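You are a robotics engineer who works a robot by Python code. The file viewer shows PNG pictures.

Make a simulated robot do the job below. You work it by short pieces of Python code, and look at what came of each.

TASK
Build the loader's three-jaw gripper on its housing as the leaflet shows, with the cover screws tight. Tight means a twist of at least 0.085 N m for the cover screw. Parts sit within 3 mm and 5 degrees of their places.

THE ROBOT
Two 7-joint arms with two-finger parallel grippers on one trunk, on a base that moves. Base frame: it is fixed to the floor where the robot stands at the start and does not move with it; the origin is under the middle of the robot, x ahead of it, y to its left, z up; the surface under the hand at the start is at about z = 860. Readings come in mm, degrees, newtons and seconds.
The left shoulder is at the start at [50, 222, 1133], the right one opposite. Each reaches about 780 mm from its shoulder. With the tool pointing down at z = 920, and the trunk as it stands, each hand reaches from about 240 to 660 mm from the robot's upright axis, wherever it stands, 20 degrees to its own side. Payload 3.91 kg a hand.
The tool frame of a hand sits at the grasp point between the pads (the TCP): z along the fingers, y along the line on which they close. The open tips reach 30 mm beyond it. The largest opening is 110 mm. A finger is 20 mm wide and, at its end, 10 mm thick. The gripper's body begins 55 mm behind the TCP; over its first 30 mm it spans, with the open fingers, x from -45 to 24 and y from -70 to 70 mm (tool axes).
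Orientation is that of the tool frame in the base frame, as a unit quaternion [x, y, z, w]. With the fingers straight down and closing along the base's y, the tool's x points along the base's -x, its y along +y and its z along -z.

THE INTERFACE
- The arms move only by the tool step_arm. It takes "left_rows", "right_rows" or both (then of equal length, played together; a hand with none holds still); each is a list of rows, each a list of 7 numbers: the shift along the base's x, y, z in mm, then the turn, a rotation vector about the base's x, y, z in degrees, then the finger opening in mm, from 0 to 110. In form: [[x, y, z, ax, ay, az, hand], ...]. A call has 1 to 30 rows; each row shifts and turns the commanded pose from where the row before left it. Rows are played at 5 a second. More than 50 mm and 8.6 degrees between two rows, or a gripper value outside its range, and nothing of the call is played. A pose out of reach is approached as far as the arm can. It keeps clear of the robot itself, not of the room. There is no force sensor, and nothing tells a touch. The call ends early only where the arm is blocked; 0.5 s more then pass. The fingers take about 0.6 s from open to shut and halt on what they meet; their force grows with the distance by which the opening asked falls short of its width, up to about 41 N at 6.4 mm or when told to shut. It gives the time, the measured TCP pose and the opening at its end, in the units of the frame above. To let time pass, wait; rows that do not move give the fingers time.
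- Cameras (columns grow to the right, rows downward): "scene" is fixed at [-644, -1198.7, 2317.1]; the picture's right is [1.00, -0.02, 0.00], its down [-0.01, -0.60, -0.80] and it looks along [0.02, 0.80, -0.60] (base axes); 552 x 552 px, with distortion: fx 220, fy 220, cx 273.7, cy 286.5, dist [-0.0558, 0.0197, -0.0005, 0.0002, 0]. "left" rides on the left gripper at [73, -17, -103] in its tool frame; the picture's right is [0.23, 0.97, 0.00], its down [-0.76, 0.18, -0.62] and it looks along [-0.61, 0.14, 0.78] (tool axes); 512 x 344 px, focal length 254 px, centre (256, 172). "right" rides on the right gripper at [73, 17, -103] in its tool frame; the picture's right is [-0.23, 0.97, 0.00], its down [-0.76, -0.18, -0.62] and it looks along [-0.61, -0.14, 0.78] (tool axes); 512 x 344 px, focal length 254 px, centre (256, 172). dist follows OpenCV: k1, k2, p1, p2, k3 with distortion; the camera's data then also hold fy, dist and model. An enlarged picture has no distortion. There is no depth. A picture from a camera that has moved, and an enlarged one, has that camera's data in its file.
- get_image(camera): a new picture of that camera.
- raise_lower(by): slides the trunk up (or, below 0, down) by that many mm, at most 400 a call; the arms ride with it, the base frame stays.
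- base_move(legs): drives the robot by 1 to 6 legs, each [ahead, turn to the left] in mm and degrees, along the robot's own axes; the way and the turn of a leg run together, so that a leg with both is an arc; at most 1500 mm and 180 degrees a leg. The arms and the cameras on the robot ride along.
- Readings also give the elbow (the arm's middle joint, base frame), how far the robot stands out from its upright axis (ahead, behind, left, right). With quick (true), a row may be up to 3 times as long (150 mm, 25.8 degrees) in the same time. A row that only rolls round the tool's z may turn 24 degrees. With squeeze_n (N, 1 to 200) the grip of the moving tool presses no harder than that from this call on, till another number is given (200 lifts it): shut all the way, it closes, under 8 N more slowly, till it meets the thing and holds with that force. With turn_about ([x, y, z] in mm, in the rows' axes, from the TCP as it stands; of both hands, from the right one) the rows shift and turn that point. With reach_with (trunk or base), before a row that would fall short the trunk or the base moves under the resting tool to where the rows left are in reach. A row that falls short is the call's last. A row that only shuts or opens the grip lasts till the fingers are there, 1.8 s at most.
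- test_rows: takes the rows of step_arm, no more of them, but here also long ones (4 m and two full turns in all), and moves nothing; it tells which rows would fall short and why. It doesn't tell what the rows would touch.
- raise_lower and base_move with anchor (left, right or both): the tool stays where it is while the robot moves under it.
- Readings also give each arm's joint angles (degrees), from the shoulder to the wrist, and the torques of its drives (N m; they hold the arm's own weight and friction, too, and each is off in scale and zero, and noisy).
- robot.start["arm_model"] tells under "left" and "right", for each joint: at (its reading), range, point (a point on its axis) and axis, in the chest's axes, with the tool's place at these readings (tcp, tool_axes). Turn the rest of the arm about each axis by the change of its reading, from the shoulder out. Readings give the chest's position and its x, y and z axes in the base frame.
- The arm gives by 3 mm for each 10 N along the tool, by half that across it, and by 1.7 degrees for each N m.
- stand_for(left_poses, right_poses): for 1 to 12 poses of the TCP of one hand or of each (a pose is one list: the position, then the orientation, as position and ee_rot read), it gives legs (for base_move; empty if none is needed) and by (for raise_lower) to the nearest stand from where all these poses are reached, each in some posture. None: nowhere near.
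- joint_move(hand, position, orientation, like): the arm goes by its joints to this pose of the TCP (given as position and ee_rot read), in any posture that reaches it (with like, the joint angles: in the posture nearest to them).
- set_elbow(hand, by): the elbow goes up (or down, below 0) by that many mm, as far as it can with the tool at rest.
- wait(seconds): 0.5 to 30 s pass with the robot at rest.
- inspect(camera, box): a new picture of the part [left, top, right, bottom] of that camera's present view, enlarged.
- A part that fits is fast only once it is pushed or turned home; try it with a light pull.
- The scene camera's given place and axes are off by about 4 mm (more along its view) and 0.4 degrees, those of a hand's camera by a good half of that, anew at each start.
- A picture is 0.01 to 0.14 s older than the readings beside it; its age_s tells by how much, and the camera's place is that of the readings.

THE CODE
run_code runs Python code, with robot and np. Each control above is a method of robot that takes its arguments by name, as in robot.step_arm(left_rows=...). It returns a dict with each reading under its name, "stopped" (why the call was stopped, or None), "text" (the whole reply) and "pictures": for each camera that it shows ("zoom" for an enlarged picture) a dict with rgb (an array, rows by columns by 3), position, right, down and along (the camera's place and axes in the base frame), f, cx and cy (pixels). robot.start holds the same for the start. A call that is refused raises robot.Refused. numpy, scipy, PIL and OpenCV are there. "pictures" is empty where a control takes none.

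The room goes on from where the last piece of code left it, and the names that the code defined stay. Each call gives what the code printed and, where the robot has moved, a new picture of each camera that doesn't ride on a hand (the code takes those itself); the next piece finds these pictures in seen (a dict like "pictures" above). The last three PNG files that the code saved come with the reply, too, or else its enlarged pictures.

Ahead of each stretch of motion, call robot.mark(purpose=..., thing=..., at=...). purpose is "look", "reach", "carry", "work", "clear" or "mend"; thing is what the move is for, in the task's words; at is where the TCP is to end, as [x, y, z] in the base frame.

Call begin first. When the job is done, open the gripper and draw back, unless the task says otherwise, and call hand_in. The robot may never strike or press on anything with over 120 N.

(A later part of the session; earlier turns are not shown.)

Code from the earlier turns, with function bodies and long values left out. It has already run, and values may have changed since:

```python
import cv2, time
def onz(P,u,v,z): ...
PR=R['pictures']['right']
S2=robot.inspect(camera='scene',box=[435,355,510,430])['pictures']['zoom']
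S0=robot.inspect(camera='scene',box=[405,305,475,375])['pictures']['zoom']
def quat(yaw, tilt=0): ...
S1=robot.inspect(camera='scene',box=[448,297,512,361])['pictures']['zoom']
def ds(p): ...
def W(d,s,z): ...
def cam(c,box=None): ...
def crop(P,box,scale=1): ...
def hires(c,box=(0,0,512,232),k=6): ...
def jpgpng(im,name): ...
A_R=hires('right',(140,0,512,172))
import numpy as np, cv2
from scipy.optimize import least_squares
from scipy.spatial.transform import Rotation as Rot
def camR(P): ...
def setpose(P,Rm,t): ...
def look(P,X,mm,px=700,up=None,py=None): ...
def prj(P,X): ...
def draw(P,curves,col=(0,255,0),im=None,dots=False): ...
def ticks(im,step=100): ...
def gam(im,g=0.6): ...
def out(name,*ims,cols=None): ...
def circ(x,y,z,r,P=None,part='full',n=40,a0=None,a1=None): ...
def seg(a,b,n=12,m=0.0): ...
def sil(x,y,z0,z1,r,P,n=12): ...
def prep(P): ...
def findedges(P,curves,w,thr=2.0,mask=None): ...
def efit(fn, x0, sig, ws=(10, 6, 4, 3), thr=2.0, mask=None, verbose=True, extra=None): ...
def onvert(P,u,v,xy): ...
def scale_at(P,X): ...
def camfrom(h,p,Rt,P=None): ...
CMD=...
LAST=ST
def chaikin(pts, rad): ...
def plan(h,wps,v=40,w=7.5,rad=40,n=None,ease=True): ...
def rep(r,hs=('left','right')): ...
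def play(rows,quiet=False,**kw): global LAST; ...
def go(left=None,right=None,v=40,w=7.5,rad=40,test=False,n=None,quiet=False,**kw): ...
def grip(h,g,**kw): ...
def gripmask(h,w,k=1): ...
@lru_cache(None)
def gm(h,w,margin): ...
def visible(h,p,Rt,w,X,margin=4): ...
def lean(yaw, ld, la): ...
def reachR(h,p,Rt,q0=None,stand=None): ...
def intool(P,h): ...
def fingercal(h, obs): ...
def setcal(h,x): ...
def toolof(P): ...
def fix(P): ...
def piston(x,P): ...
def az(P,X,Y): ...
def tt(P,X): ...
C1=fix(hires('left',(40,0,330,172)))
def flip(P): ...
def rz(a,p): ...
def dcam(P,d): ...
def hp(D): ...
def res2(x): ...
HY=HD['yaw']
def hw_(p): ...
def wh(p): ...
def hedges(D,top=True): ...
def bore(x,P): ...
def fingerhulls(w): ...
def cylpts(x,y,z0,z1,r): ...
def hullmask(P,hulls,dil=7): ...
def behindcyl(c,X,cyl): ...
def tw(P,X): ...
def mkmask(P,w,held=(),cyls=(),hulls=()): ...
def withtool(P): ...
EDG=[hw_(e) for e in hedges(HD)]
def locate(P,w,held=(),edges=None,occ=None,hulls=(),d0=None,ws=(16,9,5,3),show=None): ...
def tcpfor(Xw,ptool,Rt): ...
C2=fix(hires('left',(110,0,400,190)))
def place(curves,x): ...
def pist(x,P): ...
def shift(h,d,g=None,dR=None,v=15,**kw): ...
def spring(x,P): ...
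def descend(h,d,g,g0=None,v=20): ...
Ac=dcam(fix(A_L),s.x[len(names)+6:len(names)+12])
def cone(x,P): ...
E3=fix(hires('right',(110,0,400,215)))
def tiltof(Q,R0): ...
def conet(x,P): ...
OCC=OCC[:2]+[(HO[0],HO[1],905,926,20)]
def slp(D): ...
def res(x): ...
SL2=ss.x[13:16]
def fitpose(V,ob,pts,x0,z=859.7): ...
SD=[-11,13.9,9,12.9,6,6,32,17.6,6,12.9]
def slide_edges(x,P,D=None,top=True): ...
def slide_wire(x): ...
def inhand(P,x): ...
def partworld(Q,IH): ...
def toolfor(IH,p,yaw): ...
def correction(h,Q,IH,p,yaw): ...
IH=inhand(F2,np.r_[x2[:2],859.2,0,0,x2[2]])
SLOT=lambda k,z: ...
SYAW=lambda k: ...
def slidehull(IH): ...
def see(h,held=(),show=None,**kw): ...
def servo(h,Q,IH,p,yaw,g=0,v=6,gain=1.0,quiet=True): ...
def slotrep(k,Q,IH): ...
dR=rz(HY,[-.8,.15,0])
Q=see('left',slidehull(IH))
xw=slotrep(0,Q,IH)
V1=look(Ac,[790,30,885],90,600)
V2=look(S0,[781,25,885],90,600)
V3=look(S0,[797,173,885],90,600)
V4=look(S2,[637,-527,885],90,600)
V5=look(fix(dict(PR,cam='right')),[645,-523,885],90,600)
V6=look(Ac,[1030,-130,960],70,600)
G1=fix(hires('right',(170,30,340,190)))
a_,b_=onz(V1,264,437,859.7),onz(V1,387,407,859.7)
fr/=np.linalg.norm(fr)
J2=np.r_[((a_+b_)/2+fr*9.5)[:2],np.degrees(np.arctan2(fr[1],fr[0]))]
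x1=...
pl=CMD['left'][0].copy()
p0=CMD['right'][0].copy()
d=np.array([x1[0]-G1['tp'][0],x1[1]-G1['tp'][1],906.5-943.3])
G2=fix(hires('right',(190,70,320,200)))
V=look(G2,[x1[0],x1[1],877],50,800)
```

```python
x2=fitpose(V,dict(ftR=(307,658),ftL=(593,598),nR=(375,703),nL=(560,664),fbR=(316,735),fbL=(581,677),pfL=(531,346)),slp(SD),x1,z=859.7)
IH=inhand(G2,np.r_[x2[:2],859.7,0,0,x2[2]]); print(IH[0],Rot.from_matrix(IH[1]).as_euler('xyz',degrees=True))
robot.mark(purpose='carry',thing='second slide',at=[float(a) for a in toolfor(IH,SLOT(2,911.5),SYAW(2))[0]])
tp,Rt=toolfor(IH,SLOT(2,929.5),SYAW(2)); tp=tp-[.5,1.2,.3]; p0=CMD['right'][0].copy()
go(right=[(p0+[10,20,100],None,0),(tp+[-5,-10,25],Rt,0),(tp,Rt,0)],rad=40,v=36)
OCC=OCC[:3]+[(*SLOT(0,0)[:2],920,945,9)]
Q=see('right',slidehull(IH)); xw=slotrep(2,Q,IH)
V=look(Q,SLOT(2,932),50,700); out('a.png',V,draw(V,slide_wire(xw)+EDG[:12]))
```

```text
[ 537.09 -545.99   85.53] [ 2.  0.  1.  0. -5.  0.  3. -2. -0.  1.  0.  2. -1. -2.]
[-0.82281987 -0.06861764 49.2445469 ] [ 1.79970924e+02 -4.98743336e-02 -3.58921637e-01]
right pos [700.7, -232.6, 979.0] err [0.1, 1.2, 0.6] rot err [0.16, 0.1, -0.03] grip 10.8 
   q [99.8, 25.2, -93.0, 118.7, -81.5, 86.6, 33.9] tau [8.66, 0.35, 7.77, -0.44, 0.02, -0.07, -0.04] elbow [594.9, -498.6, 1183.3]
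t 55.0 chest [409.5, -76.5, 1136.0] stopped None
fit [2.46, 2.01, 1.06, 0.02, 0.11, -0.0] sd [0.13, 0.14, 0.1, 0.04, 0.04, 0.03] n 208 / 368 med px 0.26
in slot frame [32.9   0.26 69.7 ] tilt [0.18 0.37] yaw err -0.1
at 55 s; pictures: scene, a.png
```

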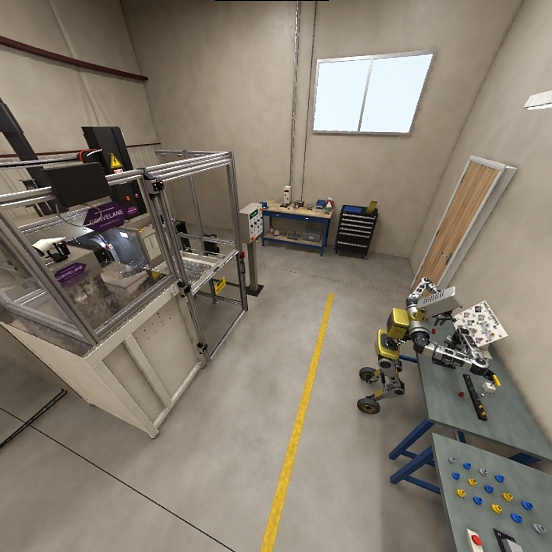

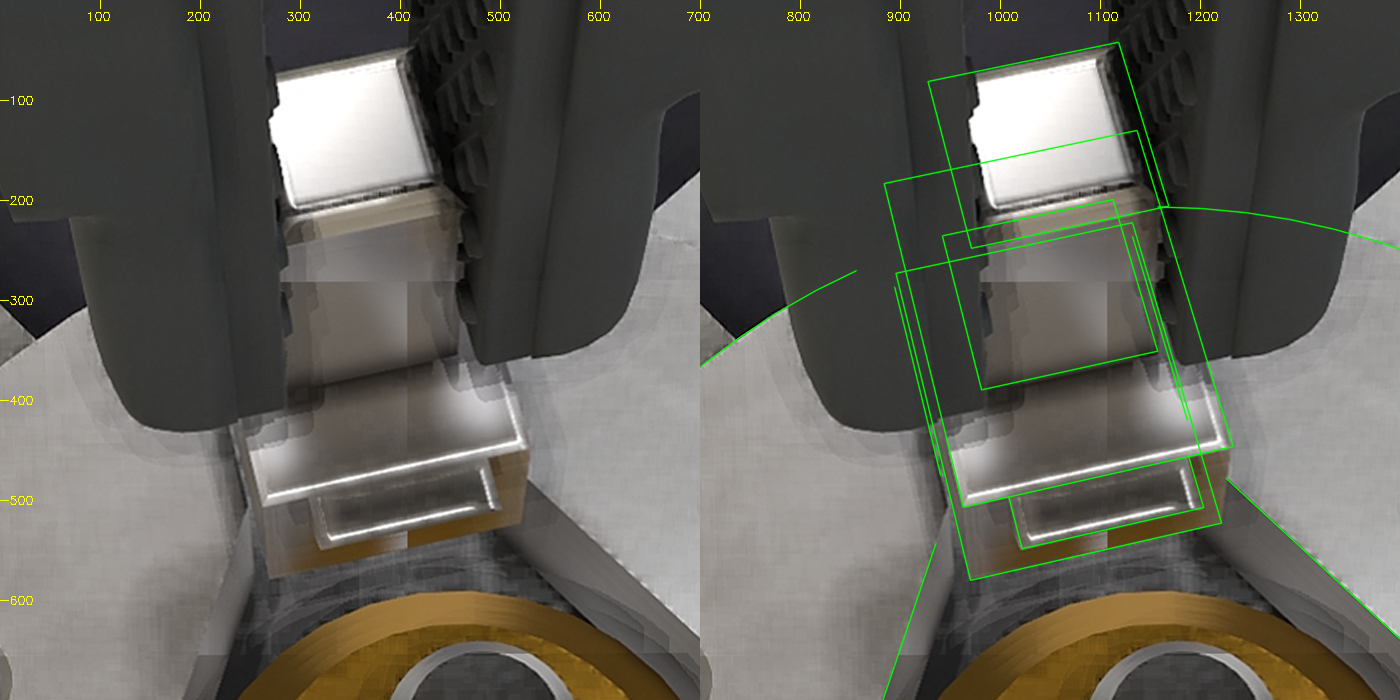

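```python
def slotpos(k,Q,IH): return rz(-[0,120,-120][k],wh(partworld(Q,IH)[:3]))
def insert_slide(h,k,Q,IH):
    servo(h,Q,IH,SLOT(k,926.3),SYAW(k))
    Q=see(h,slidehull(IH)); slotrep(k,Q,IH); s_=slotpos(k,Q,IH)
    if abs(s_[1])>.6 or abs(s_[0]-33.9)>1.2: return Q
    tp,Rt=correction(h,Q,IH,SLOT(k,min(926.0,s_[2]+860)),SYAW(k))
    go(**{h:[(tp,CMD[h][1],0),(tp+[0,0,-4.5],None,0)]},v=2.5,rad=.3,quiet=True)
    Q=see(h,slidehull(IH)); slotrep(k,Q,IH); s_=slotpos(k,Q,IH); rep(LAST,(h,))
    if s_[2]>63.6: return Q
    d=rz(HY+[0,120,-120][k],[33.9-s_[0],-s_[1]*.5,0]); p0=CMD[h][0].copy()
    go(**{h:[(p0+d+[0,0,-3],None,0),(p0+d+[0,0,50-s_[2]],None,0)]},v=4,rad=1,quiet=True)
    Q=see(h,slidehull(IH)); slotrep(k,Q,IH); rep(LAST,(h,)); return Q
Q=insert_slide('right',2,Q,IH); xw=partworld(Q,IH)
V=look(Q,SLOT(2,925),50,600); out('a.png',V,draw(V,slide_wire(xw)+EDG[:12]))
```

```text
fit [2.83, -0.08, -0.52, 0.03, 0.24, -0.09] sd [0.13, 0.14, 0.1, 0.04, 0.04, 0.03] n 207 / 368 med px 0.25
in slot frame [32.74  0.56 66.53] tilt [-0.3  -0.18] yaw err -0.12
fit [2.64, 1.08, -0.12, 0.05, 0.02, -0.11] sd [0.21, 0.16, 0.14, 0.05, 0.06, 0.04] n 130 / 368 med px 0.35
in slot frame [ 3.517e+01 -1.000e-02  6.132e+01] tilt [-0.26 -0.26] yaw err -0.11
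right pos [700.4, -234.3, 970.8] err [2.1, 0.3, 0.8] rot err [0.03, -0.01, -0.02] grip 10.8 
   q [99.2, 25.3, -93.9, 119.6, -83.2, 86.1, 34.7] tau [8.32, 0.37, 7.43, -0.22, -0.22, 0.09, 0.03] elbow [592.1, -500.8, 1176.5]
t 56.4 chest [409.6, -76.5, 1136.0] stopped None
fit [-0.4, 0.79, 1.52, 0.05, 0.01, 0.07] sd [0.27, 0.28, 0.2, 0.1, 0.1, 0.08] n 41 / 368 med px 0.38
in slot frame [37.44 -2.02 54.46] tilt [-0.37 -0.31] yaw err 0.02
right pos [699.3, -233.9, 959.9] err [0.0, -0.0, 1.2] rot err [-0.12, 0.06, -0.02] grip 10.8 
   q [98.1, 25.1, -94.9, 119.6, -84.7, 85.3, 34.9] tau [7.86, 0.09, 6.32, -0.39, -0.22, -0.05, -0.07] elbow [596.4, -503.2, 1175.4]
t 57.4 chest [409.3, -76.4, 1136.1] stopped None
at 57 s; pictures: scene, a.png
```

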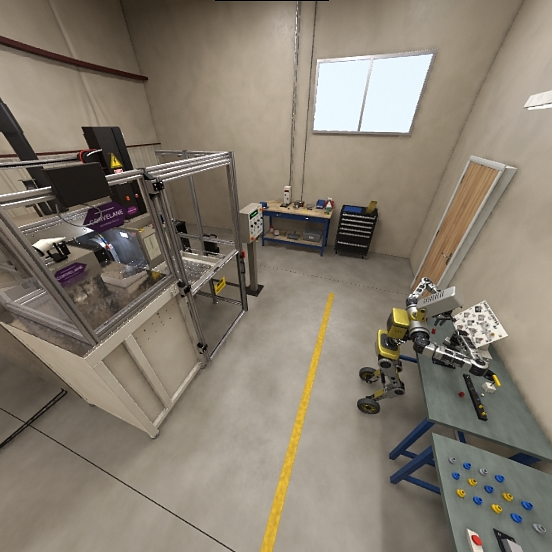

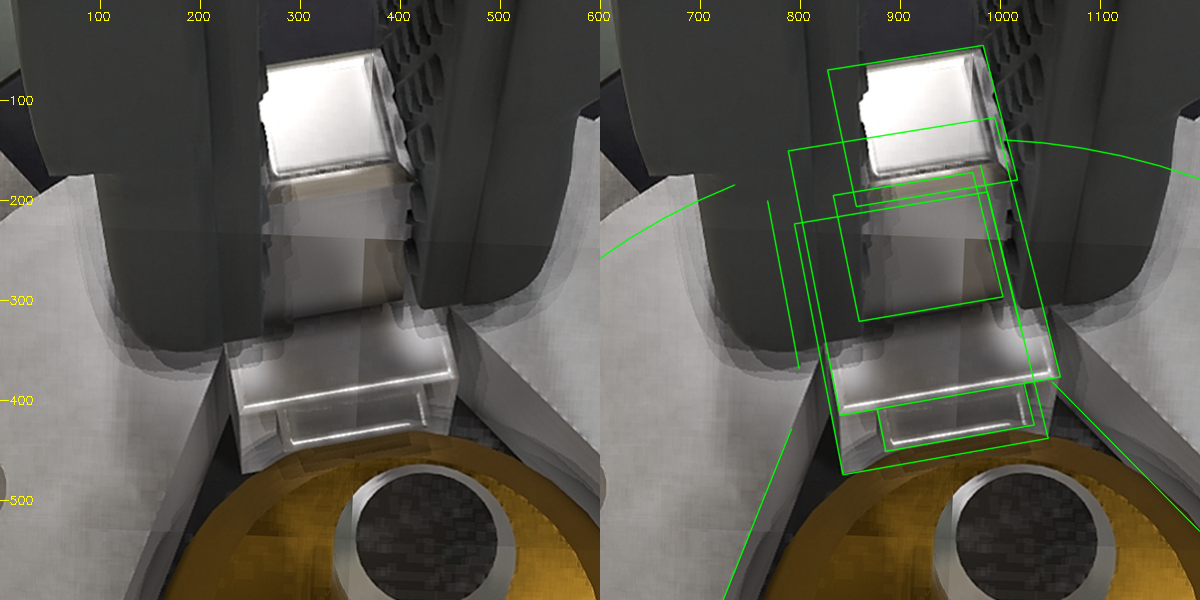

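```python
def coarse(P,edges,mk,rng=5.0,step=.4,zs=(0,)):
    g=prep(P); X=np.vstack(edges); UV=prj(P,X); ok=mk(P,UV,X)
    N=np.vstack([np.gradient(prj(P,c),axis=0) for c in edges]); N=np.c_[-N[:,1],N[:,0]]; N/=np.linalg.norm(N,axis=1)[:,None]+1e-9
    gb=cv2.GaussianBlur(g,(0,0),2.0); gx=cv2.Sobel(gb,cv2.CV_32F,1,0)/8; gy=cv2.Sobel(gb,cv2.CV_32F,0,1)/8
    X=X[ok];N=N[ok]; best=(-1,None); Hh,Ww=g.shape[:2]
    for dz in zs:
      for dx in np.arange(-rng,rng+.01,step):
        for dy in np.arange(-rng,rng+.01,step):
            uv=prj(P,X-[dx,dy,dz]).astype(int); ins=(uv[:,0]>=0)&(uv[:,0]<Ww)&(uv[:,1]>=0)&(uv[:,1]<Hh); u,v=uv[ins].T
            sc=np.minimum(np.linalg.norm(gx[v,u]*N[ins,:1]+gy[v,u]*N[ins,1:],axis=1),6).sum()
            if sc>best[0]: best=(sc,np.array([dx,dy,dz]))
    return best[1]
def locate(P,w,held=(),edges=None,occ=None,hulls=(),ws=(9,6,4,3),show=None):
    edges=edges or EDG; mk=mkmask(P,w,held,occ or OCC,hulls); prep(P)
    d0=np.r_[coarse(P,edges,mk,zs=(-1.5,0,1.5)),0,0,0]
    d=efit(lambda d:[(dcam(P,d),edges)],d0,[3]*3+[.12]*3,ws=ws,mask=mk)
    Q=withtool(dcam(P,d)); Q['d']=d; Q['raw']=P
    if show:
        X=np.vstack(edges); ok=mk(Q,prj(Q,X),X); out(show,draw(Q,[X[ok]],dots=True)[::-1,::-1])
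    return Q
t0=time.time(); Q=see('right',slidehull(IH)); xw=slotrep(2,Q,IH); print(time.time()-t0)
V=look(Q,SLOT(2,925),50,600); out('a.png',V,draw(V,slide_wire(xw)+EDG[:12]))
```

```text
fit [3.93, 0.62, -1.29, 0.1, 0.22, -0.02] sd [0.11, 0.12, 0.09, 0.04, 0.04, 0.02] n 202 / 368 med px 0.33
in slot frame [34.5   0.23 51.87] tilt [-0.33 -0.1 ] yaw err -0.07
7.879906177520752
at 57 s; pictures: a.png
```

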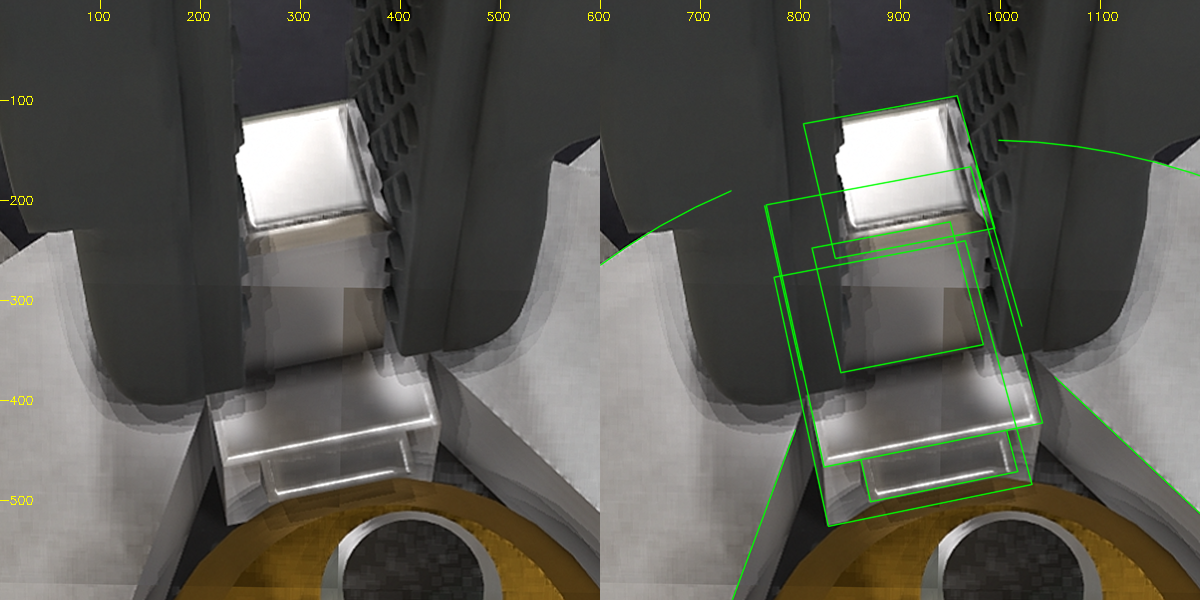

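```python
print('support foot',ds(onz(S1,680/2,910/2,862)),ds(onz(S1,497/2,872/2,862)))
def boxpts(x,y,z,n=6):
    return np.array([[a,b,c] for a in np.linspace(*x,n) for b in np.linspace(*y,2*n) for c in np.linspace(*z,n)])
def handpts(h,w):
    sg=1 if h=='right' else -1
    return np.vstack([boxpts((-45,24),(-70,70),(-125,-55)),boxpts((48,98),(sg*17-25,sg*17+25),(-135,-85)),boxpts((24,60),(-20,20),(-135,-100)),
        np.vstack([circ(0,0,z,45,n=16) for z in np.linspace(-240,-125,8)]),boxpts((-10,10),(-w/2-18,w/2+18),(-55,8)),boxpts((-10,10),(-w/2-12,w/2+12),(8,30))])
BOARD=np.array([W(933.5+150*t,s_,862+260*t) for t in np.linspace(0,1,60) for s_ in np.linspace(159,576,60)])
from scipy.spatial import cKDTree
BT=cKDTree(BOARD)
nose=SL2[2]
def slide2pose(la,flipped=True,zc=26):
    Rt=lean(nose-90 if flipped else nose+90,nose+90,la)
    c=np.r_[SL2[:2],859.7+zc]; return c-Rt.apply([0,0,24]),Rt
for la in(15,20,25,30,35):
    p,Rt=slide2pose(la); dmin=min(BT.query(Rt.apply(handpts('right',30))+p+Rt.apply([0,0,-k]))[0].min() for k in(0,20,40)); dv=BT.query(Rt.apply(handpts('right',30))+p+[0,0,40])[0].min()
    q,e=reachR('right',p,Rt,[85,0,-85,30,-90,80,-30]); 
    low=(Rt.apply(boxpts((-10,10),(-6,6),(8,30)))+p)[:,2].min()-859.7
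    print(la,p.round(1),'clear',round(dmin),round(dv),'reach err',round(e,1),q.round(),'lowest tip',round(low,1))
    # at slot 1
    dy=SYAW(1)-nose; Rz=Rot.from_euler('z',dy,degrees=True); p2=SLOT(1,911.5)+Rz.apply(p-np.r_[SL2[:2],859.7]); q,e=reachR('right',p2,Rz*Rt,[95,20,-90,120,-85,70,60]); print('    slot1',round(e,1),q.round())
```

```text
support foot [1104.4  231.3  862. ] [1028.9  228.   862. ]
15 [1025.5 -276.9  908.9] clear 8 11 reach err 18.0 [ 85. -17. -83.   8. -91.  72. -30.] lowest tip 17.6
    slot1 0.0 [101.  17. -97. 124. -98.  78.  78.]
20 [1023.8 -278.   908.3] clear 12 13 reach err 5.7 [ 85. -16. -83.   8. -89.  68. -32.] lowest tip 16.9
    slot1 0.0 [ 100.   18.  -97.  128. -105.   78.   82.]
25 [1022.2 -279.   907.5] clear 16 20 reach err 0.0 [ 83.  -6. -83.  26. -91.  64. -24.] lowest tip 16.3
    slot1 0.0 [  98.   19.  -97.  131. -112.   80.   86.]
30 [1020.6 -280.   906.5] clear 22 26 reach err 0.0 [ 81.   0. -82.  38. -93.  59. -19.] lowest tip 15.8
    slot1 0.0 [  95.   20.  -97.  135. -120.   82.   89.]
35 [1019.1 -281.   905.4] clear 27 31 reach err 0.0 [ 78.   5. -80.  45. -95.  54. -17.] lowest tip 15.3
    slot1 0.0 [  93.   20.  -97.  138. -128.   84.   92.]
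at 57 s; pictures: none, as the robot has not moved
```

```python
OCC=OCC[:4]+[(*SLOT(2,0)[:2],920,945,9)]
robot.mark(purpose='clear',thing='second slide',at=[705,-234,1010])
play({'right':[[0,0,1,0,0,0,24]]},quiet=True)
pg,Rg=slide2pose(28); ph=pg+Rg.apply([0,0,-42]); p0=CMD['right'][0].copy()
robot.mark(purpose='reach',thing='third slide',at=[float(a) for a in pg])
wps=[(p0+[0,0,60],None,28),(ph+[-70,-15,45],Rg,32),(ph,Rg,32)]
rows=go(right=wps,rad=40,test=True)
pp,RR,_=CMD['right']; dm=[]
for x in rows['right']:
    pp=pp+x[:3];RR=Rot.from_rotvec(np.radians(x[3:6]))*RR; dm.append(round(BT.query(RR.apply(handpts('right',32))+pp)[0].min()))
print(dm)
assert min(dm)>18
go(right=wps,rad=40)
H1=fix(hires('right',(130,20,400,215))); print(H1['tp'])
V=look(H1,[SL2[0],SL2[1],877],50,800,up=rz(SL2[2],[0,1,0])); out('a.png',V,draw(V,slide_wire([*SL2[:2],859.7,0,0,SL2[2]])))
out('b.png',cam('right')['rgb'][::-1,::-1])
```

```text
11 rows: every row is in reach
[208, 214, 196, 172, 149, 130, 105, 82, 64, 41, 33]
right pos [1006.4, -291.1, 943.4] err [1.8, -0.9, -0.6] rot err [-0.13, 0.24, 0.13] grip 32.0 
   q [86.8, 5.2, -86.7, 45.7, -87.7, 62.9, -14.5] tau [12.71, 0.17, 5.61, 1.06, 0.07, -0.5, 0.07] elbow [652.5, -415.6, 1114.8]
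t 60.8 chest [409.3, -76.4, 1129.4] stopped None
[1004.22442882 -290.28433378  943.56627163]
at 61 s; pictures: scene, a.png, b.png
```

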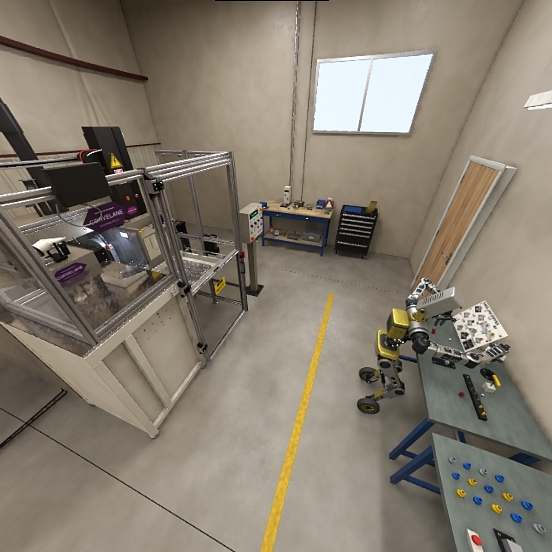

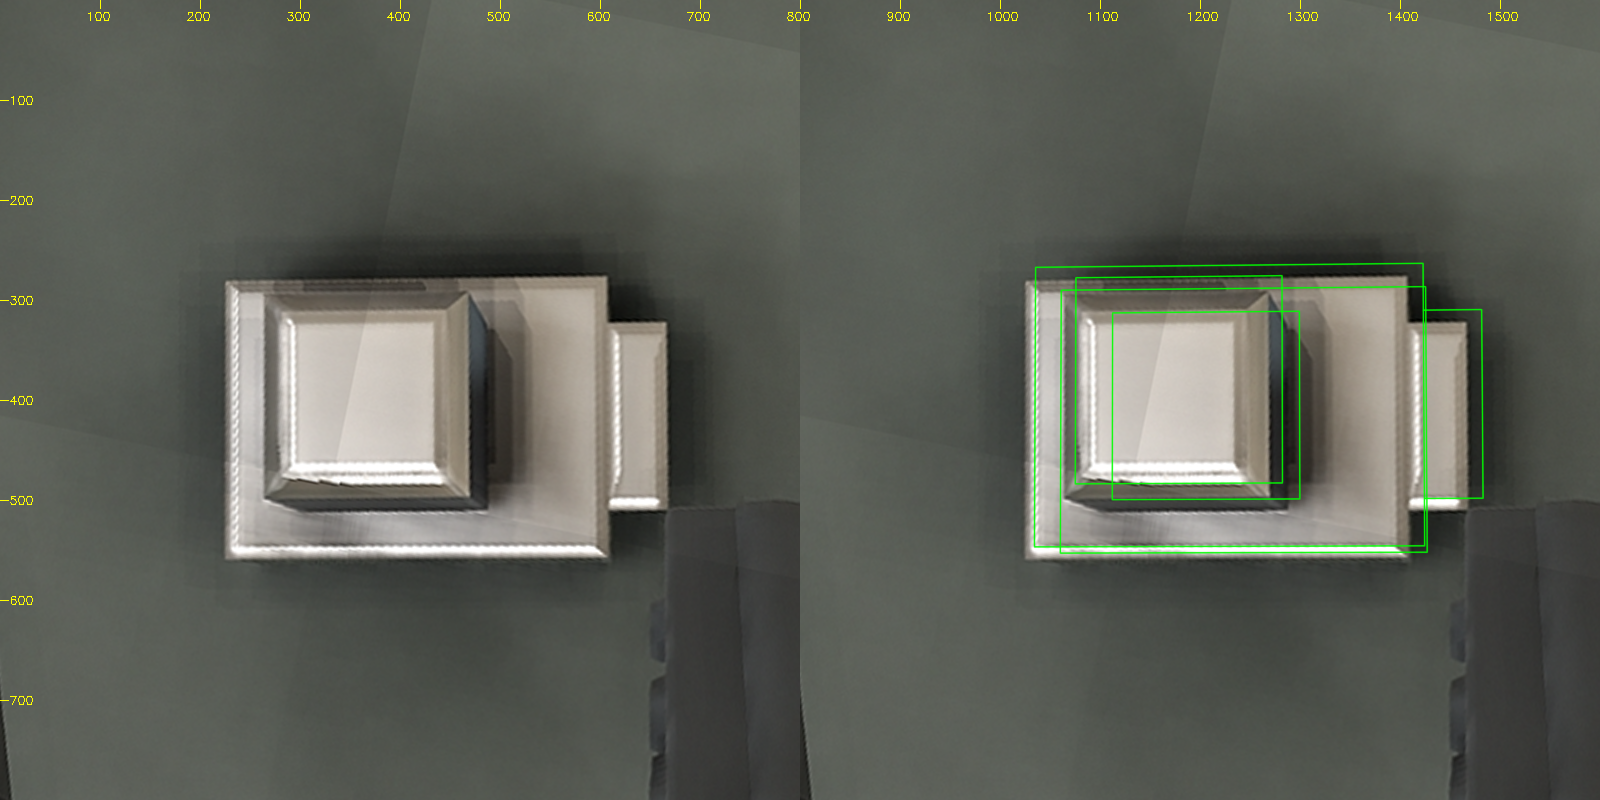

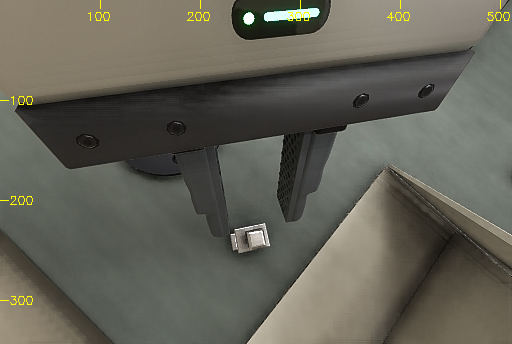

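```python
x1=fitpose(V,dict(btL=(225,281),ftL=(608,276),btR=(225,559),ftR=(610,559),nL=(668,322),nR=(669,510),pbL=(264,293),pfL=(469,291),pbR=(264,499),pfR=(470,499)),slp(SD),SL2)
SL2=x1.copy(); nose=SL2[2]; pg,Rg=slide2pose(28,zc=26.5)
d=pg-H1['tp']; print(d); p0=CMD['right'][0].copy()
go(right=[(p0+d+Rg.apply([0,0,-22]),Rg,30),(p0+d,Rg,24)],v=16,rad=8)
grip('right',0)
H2=fix(hires('right',(190,70,320,200))); print(H2['tp'])
V=look(H2,[SL2[0],SL2[1],877],50,800,up=rz(SL2[2],[0,1,0])); out('a.png',V)
```

```text
[1029.62 -273.42  -57.57] [-2. -0.  3.  0. -2.  2.  3. -0.  1.  0.  2.  1. -2. -0. -1. -1. -2. -0.
 -1. -1.]
[ 15.88971388  10.82554746 -36.1755294 ]
right pos [1021.1, -280.7, 907.7] err [0.6, -1.4, -0.1] rot err [-0.13, 0.24, -0.0] grip 23.5 
   q [83.3, -2.0, -86.5, 33.4, -87.2, 60.2, -20.9] tau [12.73, 0.05, 4.84, 0.7, 0.11, -0.48, 0.04] elbow [660.9, -378.8, 1096.6]
t 62.4 chest [409.3, -76.4, 1129.4] stopped None
right pos [1021.1, -280.7, 907.7] err [0.6, -1.4, -0.1] rot err [-0.13, 0.24, -0.0] grip 11.1 
   q [83.3, -2.0, -86.5, 33.5, -87.2, 60.2, -20.9] tau [13.08, -0.22, 4.89, 0.7, 0.2, -0.45, 0.01] elbow [660.9, -378.8, 1096.6]
t 62.9 chest [409.3, -76.4, 1129.4] stopped None
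[1019.92966988 -280.35948196  908.23748453]
at 63 s; pictures: scene, a.png
```

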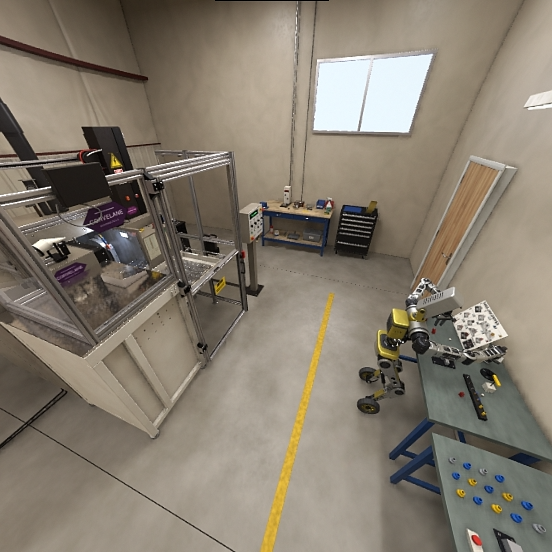

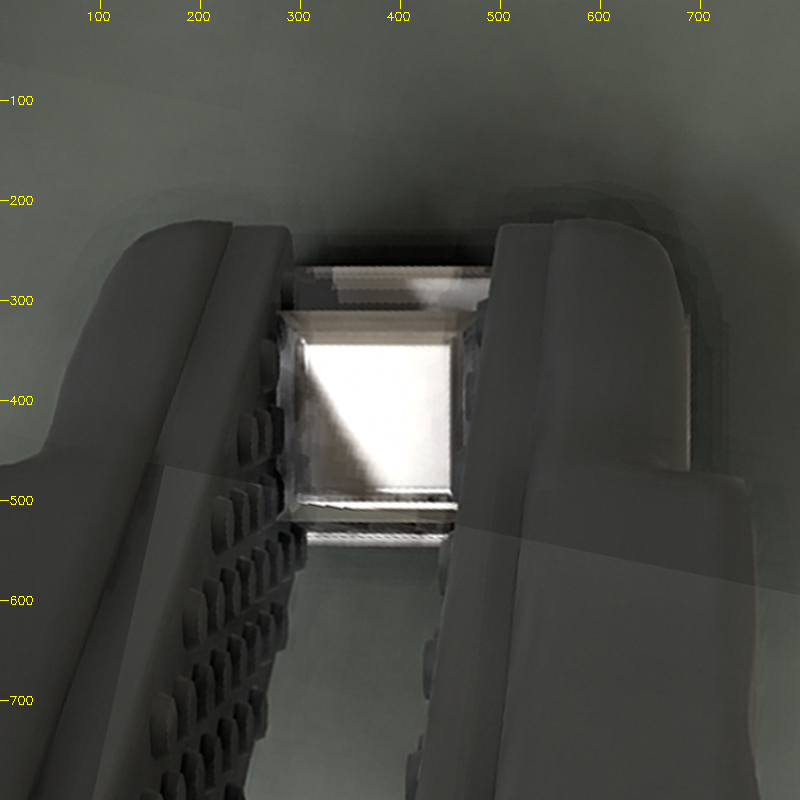

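```python
def fitlines(V,obs,pts,x0,z):
    def f(x):
        o=[]
        for k1,k2,uv in obs:
            a,b=prj(V,rz(x[2],[pts[k1],pts[k2]])+[x[0],x[1],z]); t=(b-a)/np.linalg.norm(b-a); e=np.array(uv)-a; o.append(t[0]*e[1]-t[1]*e[0])
        return np.r_[o,(x[2]-x0[2])/.1]
    r_=least_squares(f,x0); print(r_.x.round(2),r_.fun.round(1)); return r_.x
x2=fitlines(V,[('btL','ftL',(310,266)),('btL','ftL',(485,265)),('btR','ftR',(310,548)),('btR','ftR',(440,548)),('pbL','pfL',(300,311)),('pbL','pfL',(470,311)),('pbR','pfR',(300,522)),('pbR','pfR',(450,522)),('nL','nR',(691,330)),('nL','nR',(691,460))],slp(SD),x1,859.9)
IH=inhand(H2,np.r_[x2[:2],859.9,0,0,x2[2]]); print(IH[0],Rot.from_matrix(IH[1]).as_euler('xyz',degrees=True))
robot.mark(purpose='carry',thing='third slide',at=[float(a) for a in toolfor(IH,SLOT(1,911.5),SYAW(1))[0]])
tp,Rt=toolfor(IH,SLOT(1,930),SYAW(1)); tp=tp-[1.5,.8,.3]; p0=CMD['right'][0].copy()
wps=[(p0+[-35,-22,65],None,0),(tp+[90,-30,45],Rt,0),(tp+[0,0,35],Rt,0),(tp,Rt,0)]
rows=go(right=wps,rad=30,v=36,test=True)
pp,RR,_=CMD['right']; dm=[]
for x in rows['right']:
    pp=pp+x[:3];RR=Rot.from_rotvec(np.radians(x[3:6]))*RR; c=pp+RR.apply(IH[0]); dm.append((round(BT.query(RR.apply(handpts('right',12))+pp)[0].min()),wh(c).round().tolist()))
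print(dm)
```

```text
[1029.41 -274.13  -57.53] [-0.9 -1.3  1.7  0.6  0.1  0.4  0.3 -0.8  0.1 -0.1  0.4]
[-12.41018845  -0.06854393  48.07557489] [1.52315789e+02 9.37858591e-02 8.99226625e+01]
13 rows: every row is in reach
[(29, [299.0, 47.0, 14.0]), (37, [288.0, 33.0, 42.0]), (54, [267.0, 23.0, 66.0]), (58, [235.0, 24.0, 76.0]), (66, [203.0, 26.0, 84.0]), (85, [170.0, 28.0, 92.0]), (109, [138.0, 30.0, 100.0]), (136, [106.0, 32.0, 108.0]), (163, [73.0, 32.0, 112.0]), (189, [39.0, 31.0, 111.0]), (215, [5.0, 29.0, 107.0]), (224, [-18.0, 28.0, 87.0]), (217, [-18.0, 28.0, 70.0])]
at 63 s; pictures: scene
```

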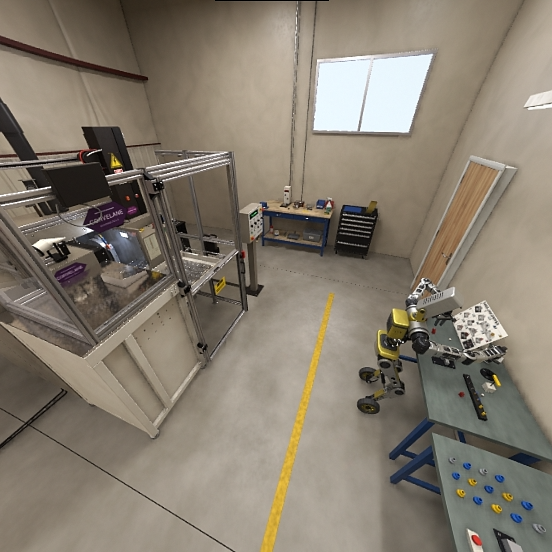

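```python
go(right=wps,rad=30,v=36)
Q=see('right',slidehull(IH),show='b.png'); xw=slotrep(1,Q,IH)
V=look(Q,SLOT(1,932),50,700,up=rz(SYAW(1),[0,1,0])); out('a.png',V,draw(V,slide_wire(xw)+EDG[:12]))
```

```text
right pos [708.9, -180.0, 978.7] err [-0.4, 1.1, 0.7] rot err [-0.08, -0.07, 0.09] grip 11.1 
   q [99.9, 19.8, -94.0, 133.6, -111.6, 80.9, 87.4] tau [8.17, 0.58, 7.38, -0.52, -0.42, 0.01, -0.08] elbow [610.5, -480.6, 1178.1]
t 66.0 chest [410.8, -76.9, 1132.0] stopped None
fit [3.47, 0.19, 0.09, 0.06, 0.08, 0.0] sd [0.26, 0.18, 0.08, 0.05, 0.07, 0.03] n 214 / 368 med px 0.30
in slot frame [34.82  2.18 71.19] tilt [-0.07  0.12] yaw err 0.11
at 66 s; pictures: scene, b.png, a.png
```

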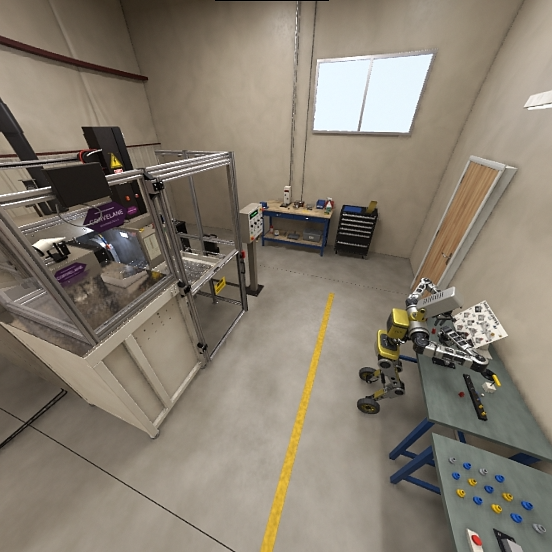

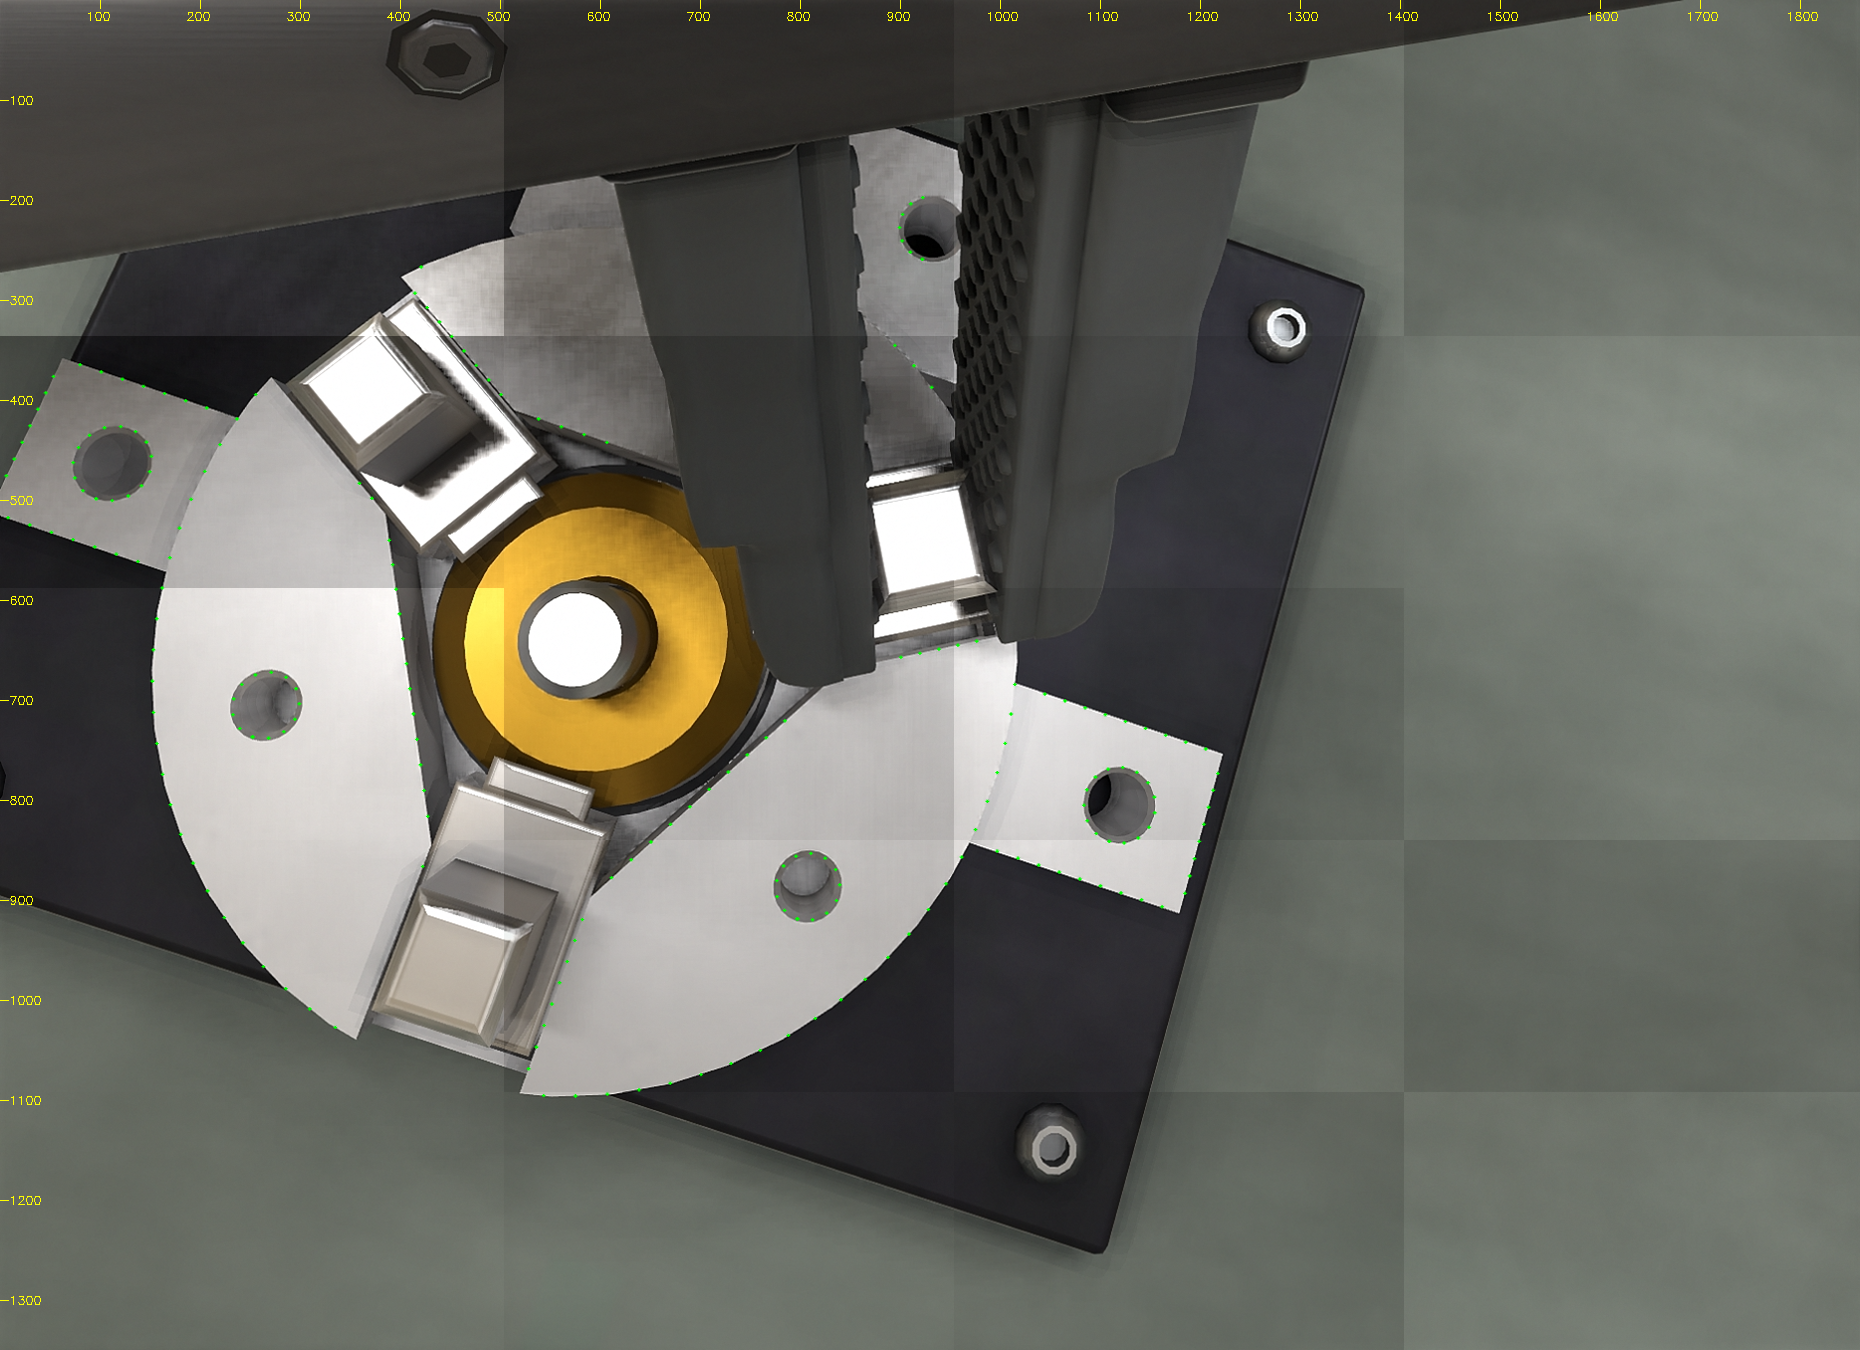

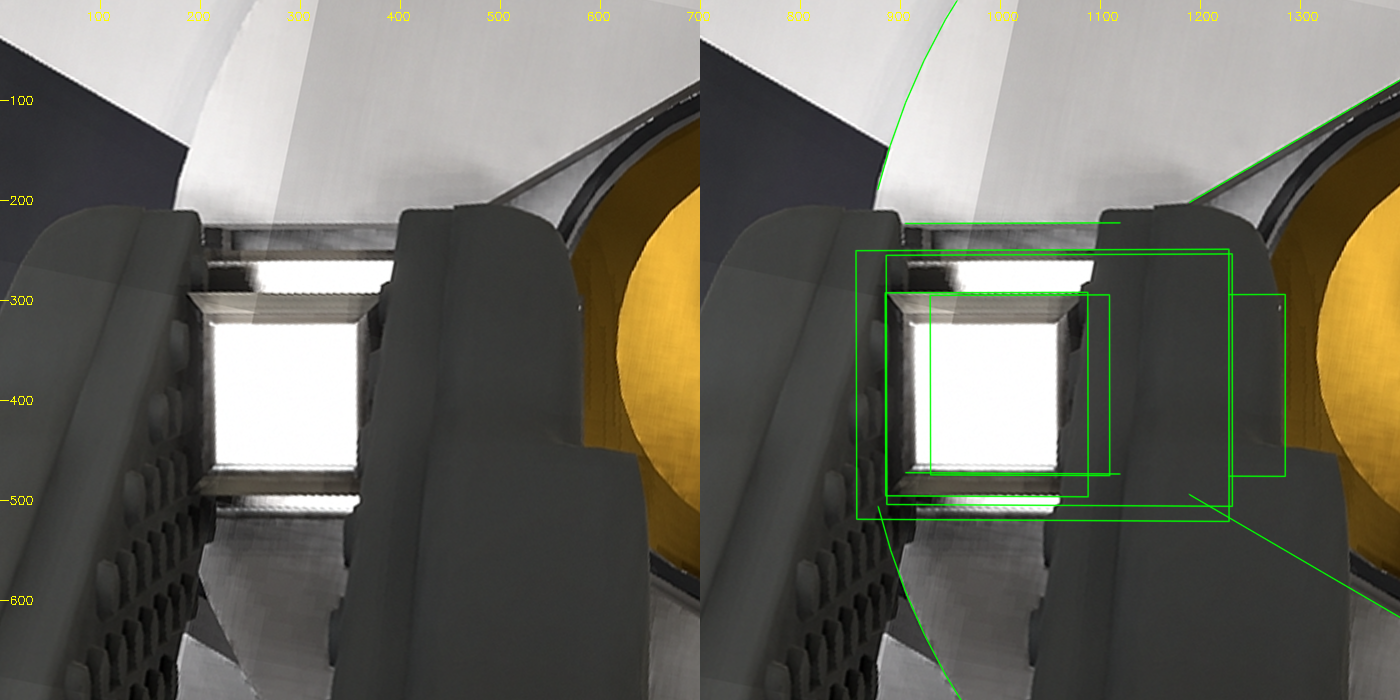

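```python
Q=insert_slide('right',1,Q,IH); xw=partworld(Q,IH)
V=look(Q,SLOT(1,925),50,600,up=rz(SYAW(1),[0,1,0])); out('a.png',V,draw(V,slide_wire(xw)+EDG[:12]))
```

```text
fit [2.03, 1.39, 0.87, -0.0, 0.06, -0.1] sd [0.27, 0.18, 0.08, 0.05, 0.08, 0.03] n 201 / 368 med px 0.35
in slot frame [33.24 -0.6  66.55] tilt [-0.12  0.15] yaw err 0.12
at 67 s; pictures: scene, a.png
```

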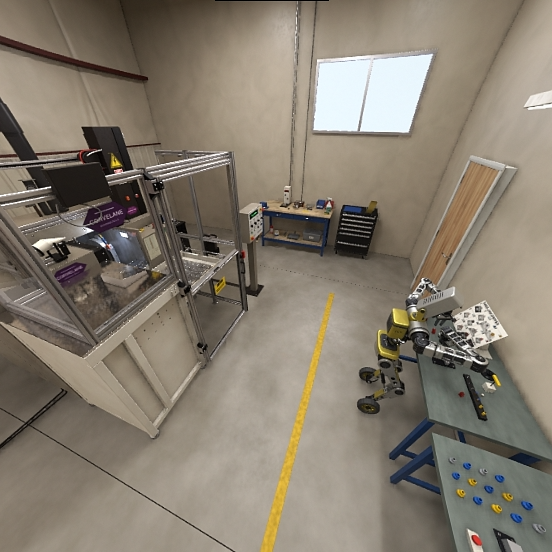

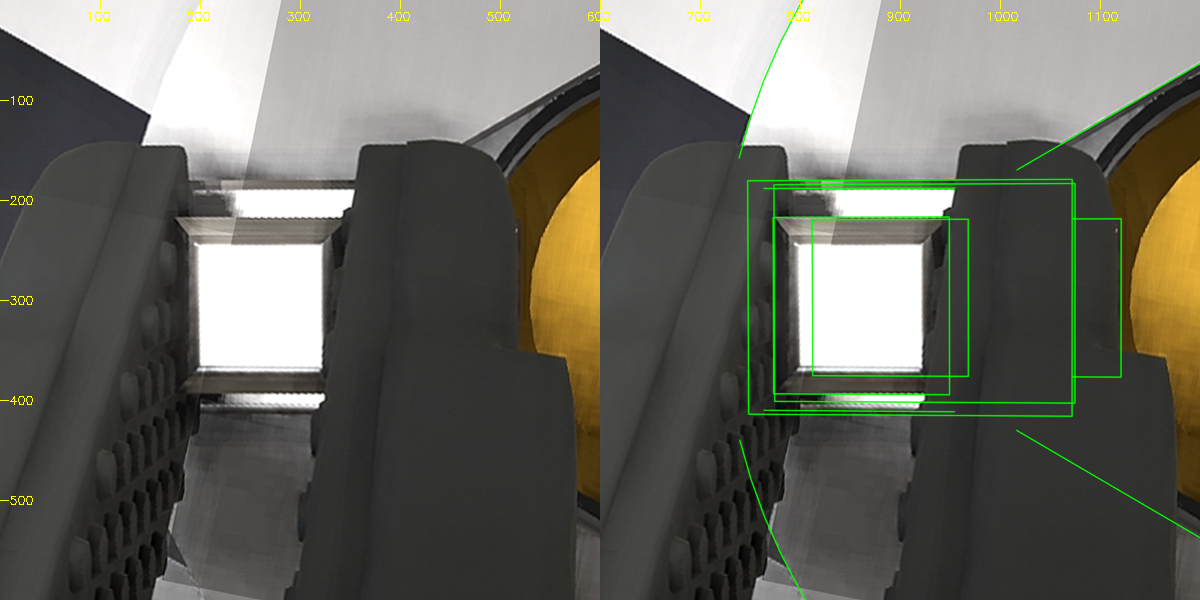

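```python
def finish_slide(h,k,Q,IH,gain=.8):
    s_=slotpos(k,Q,IH); d=rz(HY+[0,120,-120][k],[(33.9-s_[0])*gain,-s_[1]*gain,-.3]); p0=CMD[h][0].copy()
    go(**{h:[(p0+d,None,0),(p0+d+[0,0,-4.7],None,0)]},v=2.5,rad=.3,quiet=True)
    Q=see(h,slidehull(IH)); slotrep(k,Q,IH); s_=slotpos(k,Q,IH); rep(LAST,(h,))
    if s_[2]>63.6: return Q
    d=rz(HY+[0,120,-120][k],[33.9-s_[0],-s_[1]*.5,0]); p0=CMD[h][0].copy()
    go(**{h:[(p0+d+[0,0,-3],None,0),(p0+d+[0,0,49.8-s_[2]],None,0)]},v=4,rad=1,quiet=True)
    Q=see(h,slidehull(IH)); slotrep(k,Q,IH); rep(LAST,(h,)); return Q
Q=finish_slide('right',1,Q,IH); xw=partworld(Q,IH)
V=look(Q,SLOT(1,925),50,600,up=rz(SYAW(1),[0,1,0])); out('a.png',V,draw(V,slide_wire(xw)+EDG[:12]))
```

```text
fit [1.8, -0.08, 0.33, 0.08, 0.02, -0.03] sd [0.26, 0.17, 0.07, 0.05, 0.08, 0.03] n 193 / 368 med px 0.32
in slot frame [33.37 -0.25 60.73] tilt [-0.14  0.29] yaw err 0.13
right pos [711.1, -181.3, 968.0] err [0.1, -0.0, -0.1] rot err [-0.2, 0.3, 0.3] grip 11.1 
   q [98.6, 19.8, -95.5, 133.1, -113.5, 80.3, 87.1] tau [8.01, 0.33, 7.36, -1.23, -1.14, -0.08, -0.03] elbow [614.6, -479.6, 1172.3]
t 67.9 chest [410.6, -76.9, 1132.0] stopped None
fit [1.83, 0.64, 0.26, 0.02, 0.05, 0.02] sd [0.25, 0.17, 0.07, 0.05, 0.08, 0.03] n 180 / 368 med px 0.34
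in slot frame [33.97 -0.26 51.95] tilt [-0.02 -0.04] yaw err 0.12
right pos [710.7, -180.1, 959.6] err [-0.1, 0.6, 2.4] rot err [-0.17, -0.06, 0.31] grip 11.1 
   q [97.4, 19.7, -96.8, 133.3, -115.9, 80.0, 88.0] tau [6.67, -0.42, 5.29, -0.32, -0.42, 0.07, 0.07] elbow [614.2, -480.8, 1166.7]
t 68.9 chest [410.6, -76.9, 1132.1] stopped None
at 69 s; pictures: scene, a.png
```

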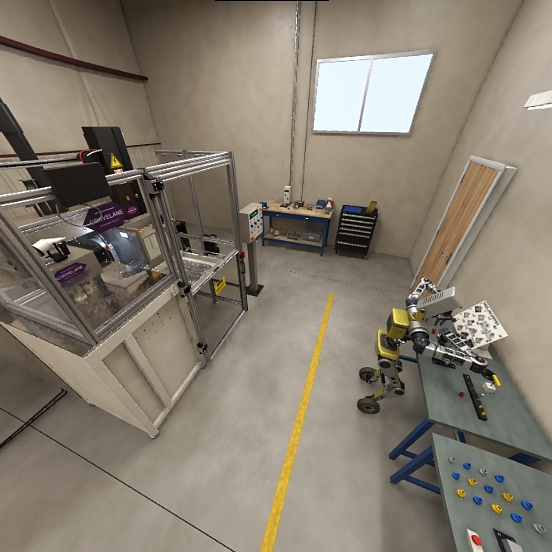

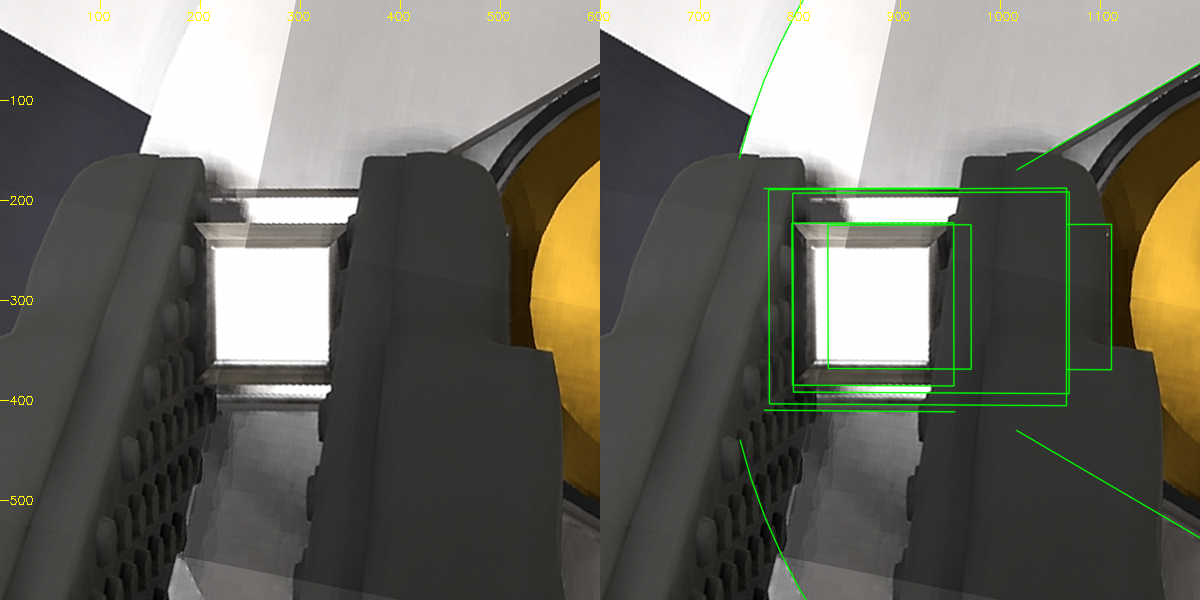

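```python
QV=[locate(C1,11,[cylpts(1,0,64,76,21),cylpts(1,0,6,66,7)],occ=OCC[:1]),locate(C2,11,[cylpts(1,0,64,76,21),cylpts(1,0,6,66,7)],occ=OCC[:1]),locate(E3,38,[cylpts(0,0,19,34.5,20.5)],occ=OCC[:1]),Q]
BLK=[np.array([[x,y,z] for x in(-12,12) for y in(-85,85) for z in(9,33.5)]),np.array([[x,y,z] for x in(-84,-40) for y in(-37,37) for z in(9,29.5)])]
def plate(x,P):
    x1,x2,y1,z,rs,zs=x; c=wh(P['position']); E=[]
    if c[0]<x1: E+=[seg([x1,-y1,z],[x1,-52,z],10,.1),seg([x1,y1,z],[x1,52,z],10,.1),seg([x1,-48,z],[x1,48,z],12,0)]
    if c[0]>x2: E+=[seg([x2,-y1,z],[x2,-42,z],10,.1),seg([x2,y1,z],[x2,42,z],10,.1)]
    for s_ in(1,-1):
        if s_*c[1]<y1: E+=[seg([x1,s_*y1,z],[25,s_*y1,z],10,.1),seg([x2,s_*y1,z],[-25,s_*y1,z],16,.06)]
        for sx in(49,-79): E.append(circ(sx,s_*82,zs,rs,n=12))
    return [hw_(e) for e in E]
ws_=[11,11,38,11]; hl=[[cylpts(1,0,64,76,21)],[cylpts(1,0,64,76,21)],[cylpts(0,0,19,34.5,20.5)],[]]
MK={id(q):mkmask(q,w,h_,OCC[:1]) for q,w,h_ in zip(QV,ws_,hl)}
PLT=efit(lambda x:[(q,plate(x,q)) for q in QV],[57,-87,90,8.5,2.8,12.3],[2,2,2,2,.5,1],ws=(10,6,4,3),mask=lambda q,UV,X:MK[id(q)](q,UV,X))
out('b.png',*[cv2.resize(draw(q,plate(PLT,q),dots=True)[::-1,::-1],None,fx=.55,fy=.55,interpolation=cv2.INTER_AREA) for q in QV],cols=2)
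V1=look(Ac,[962,-380,868],125,800); ARf=fix(A_R); V2=look(ARf,[962,-380,868],125,800); out('a.png',gam(V1['rgb']),gam(V2['rgb']))
```

```text
fit [-0.45, -0.28, -0.88, 0.08, -0.03, -0.06] sd [0.25, 0.23, 0.17, 0.05, 0.05, 0.03] n 289 / 368 med px 0.19
fit [1.03, 0.46, 0.14, 0.07, 0.0, -0.03] sd [0.2, 0.21, 0.11, 0.05, 0.06, 0.03] n 234 / 368 med px 0.29
fit [0.72, 2.66, -0.6, -0.13, 0.01, 0.03] sd [0.16, 0.18, 0.09, 0.05, 0.05, 0.03] n 206 / 368 med px 0.29
fit [55.55, -87.0, 88.18, 7.19, 3.25, 12.24] sd [0.47, 2.0, 0.29, 0.8, 0.03, 0.08] n 122 / 588 med px 0.31
at 69 s; pictures: a.png
```

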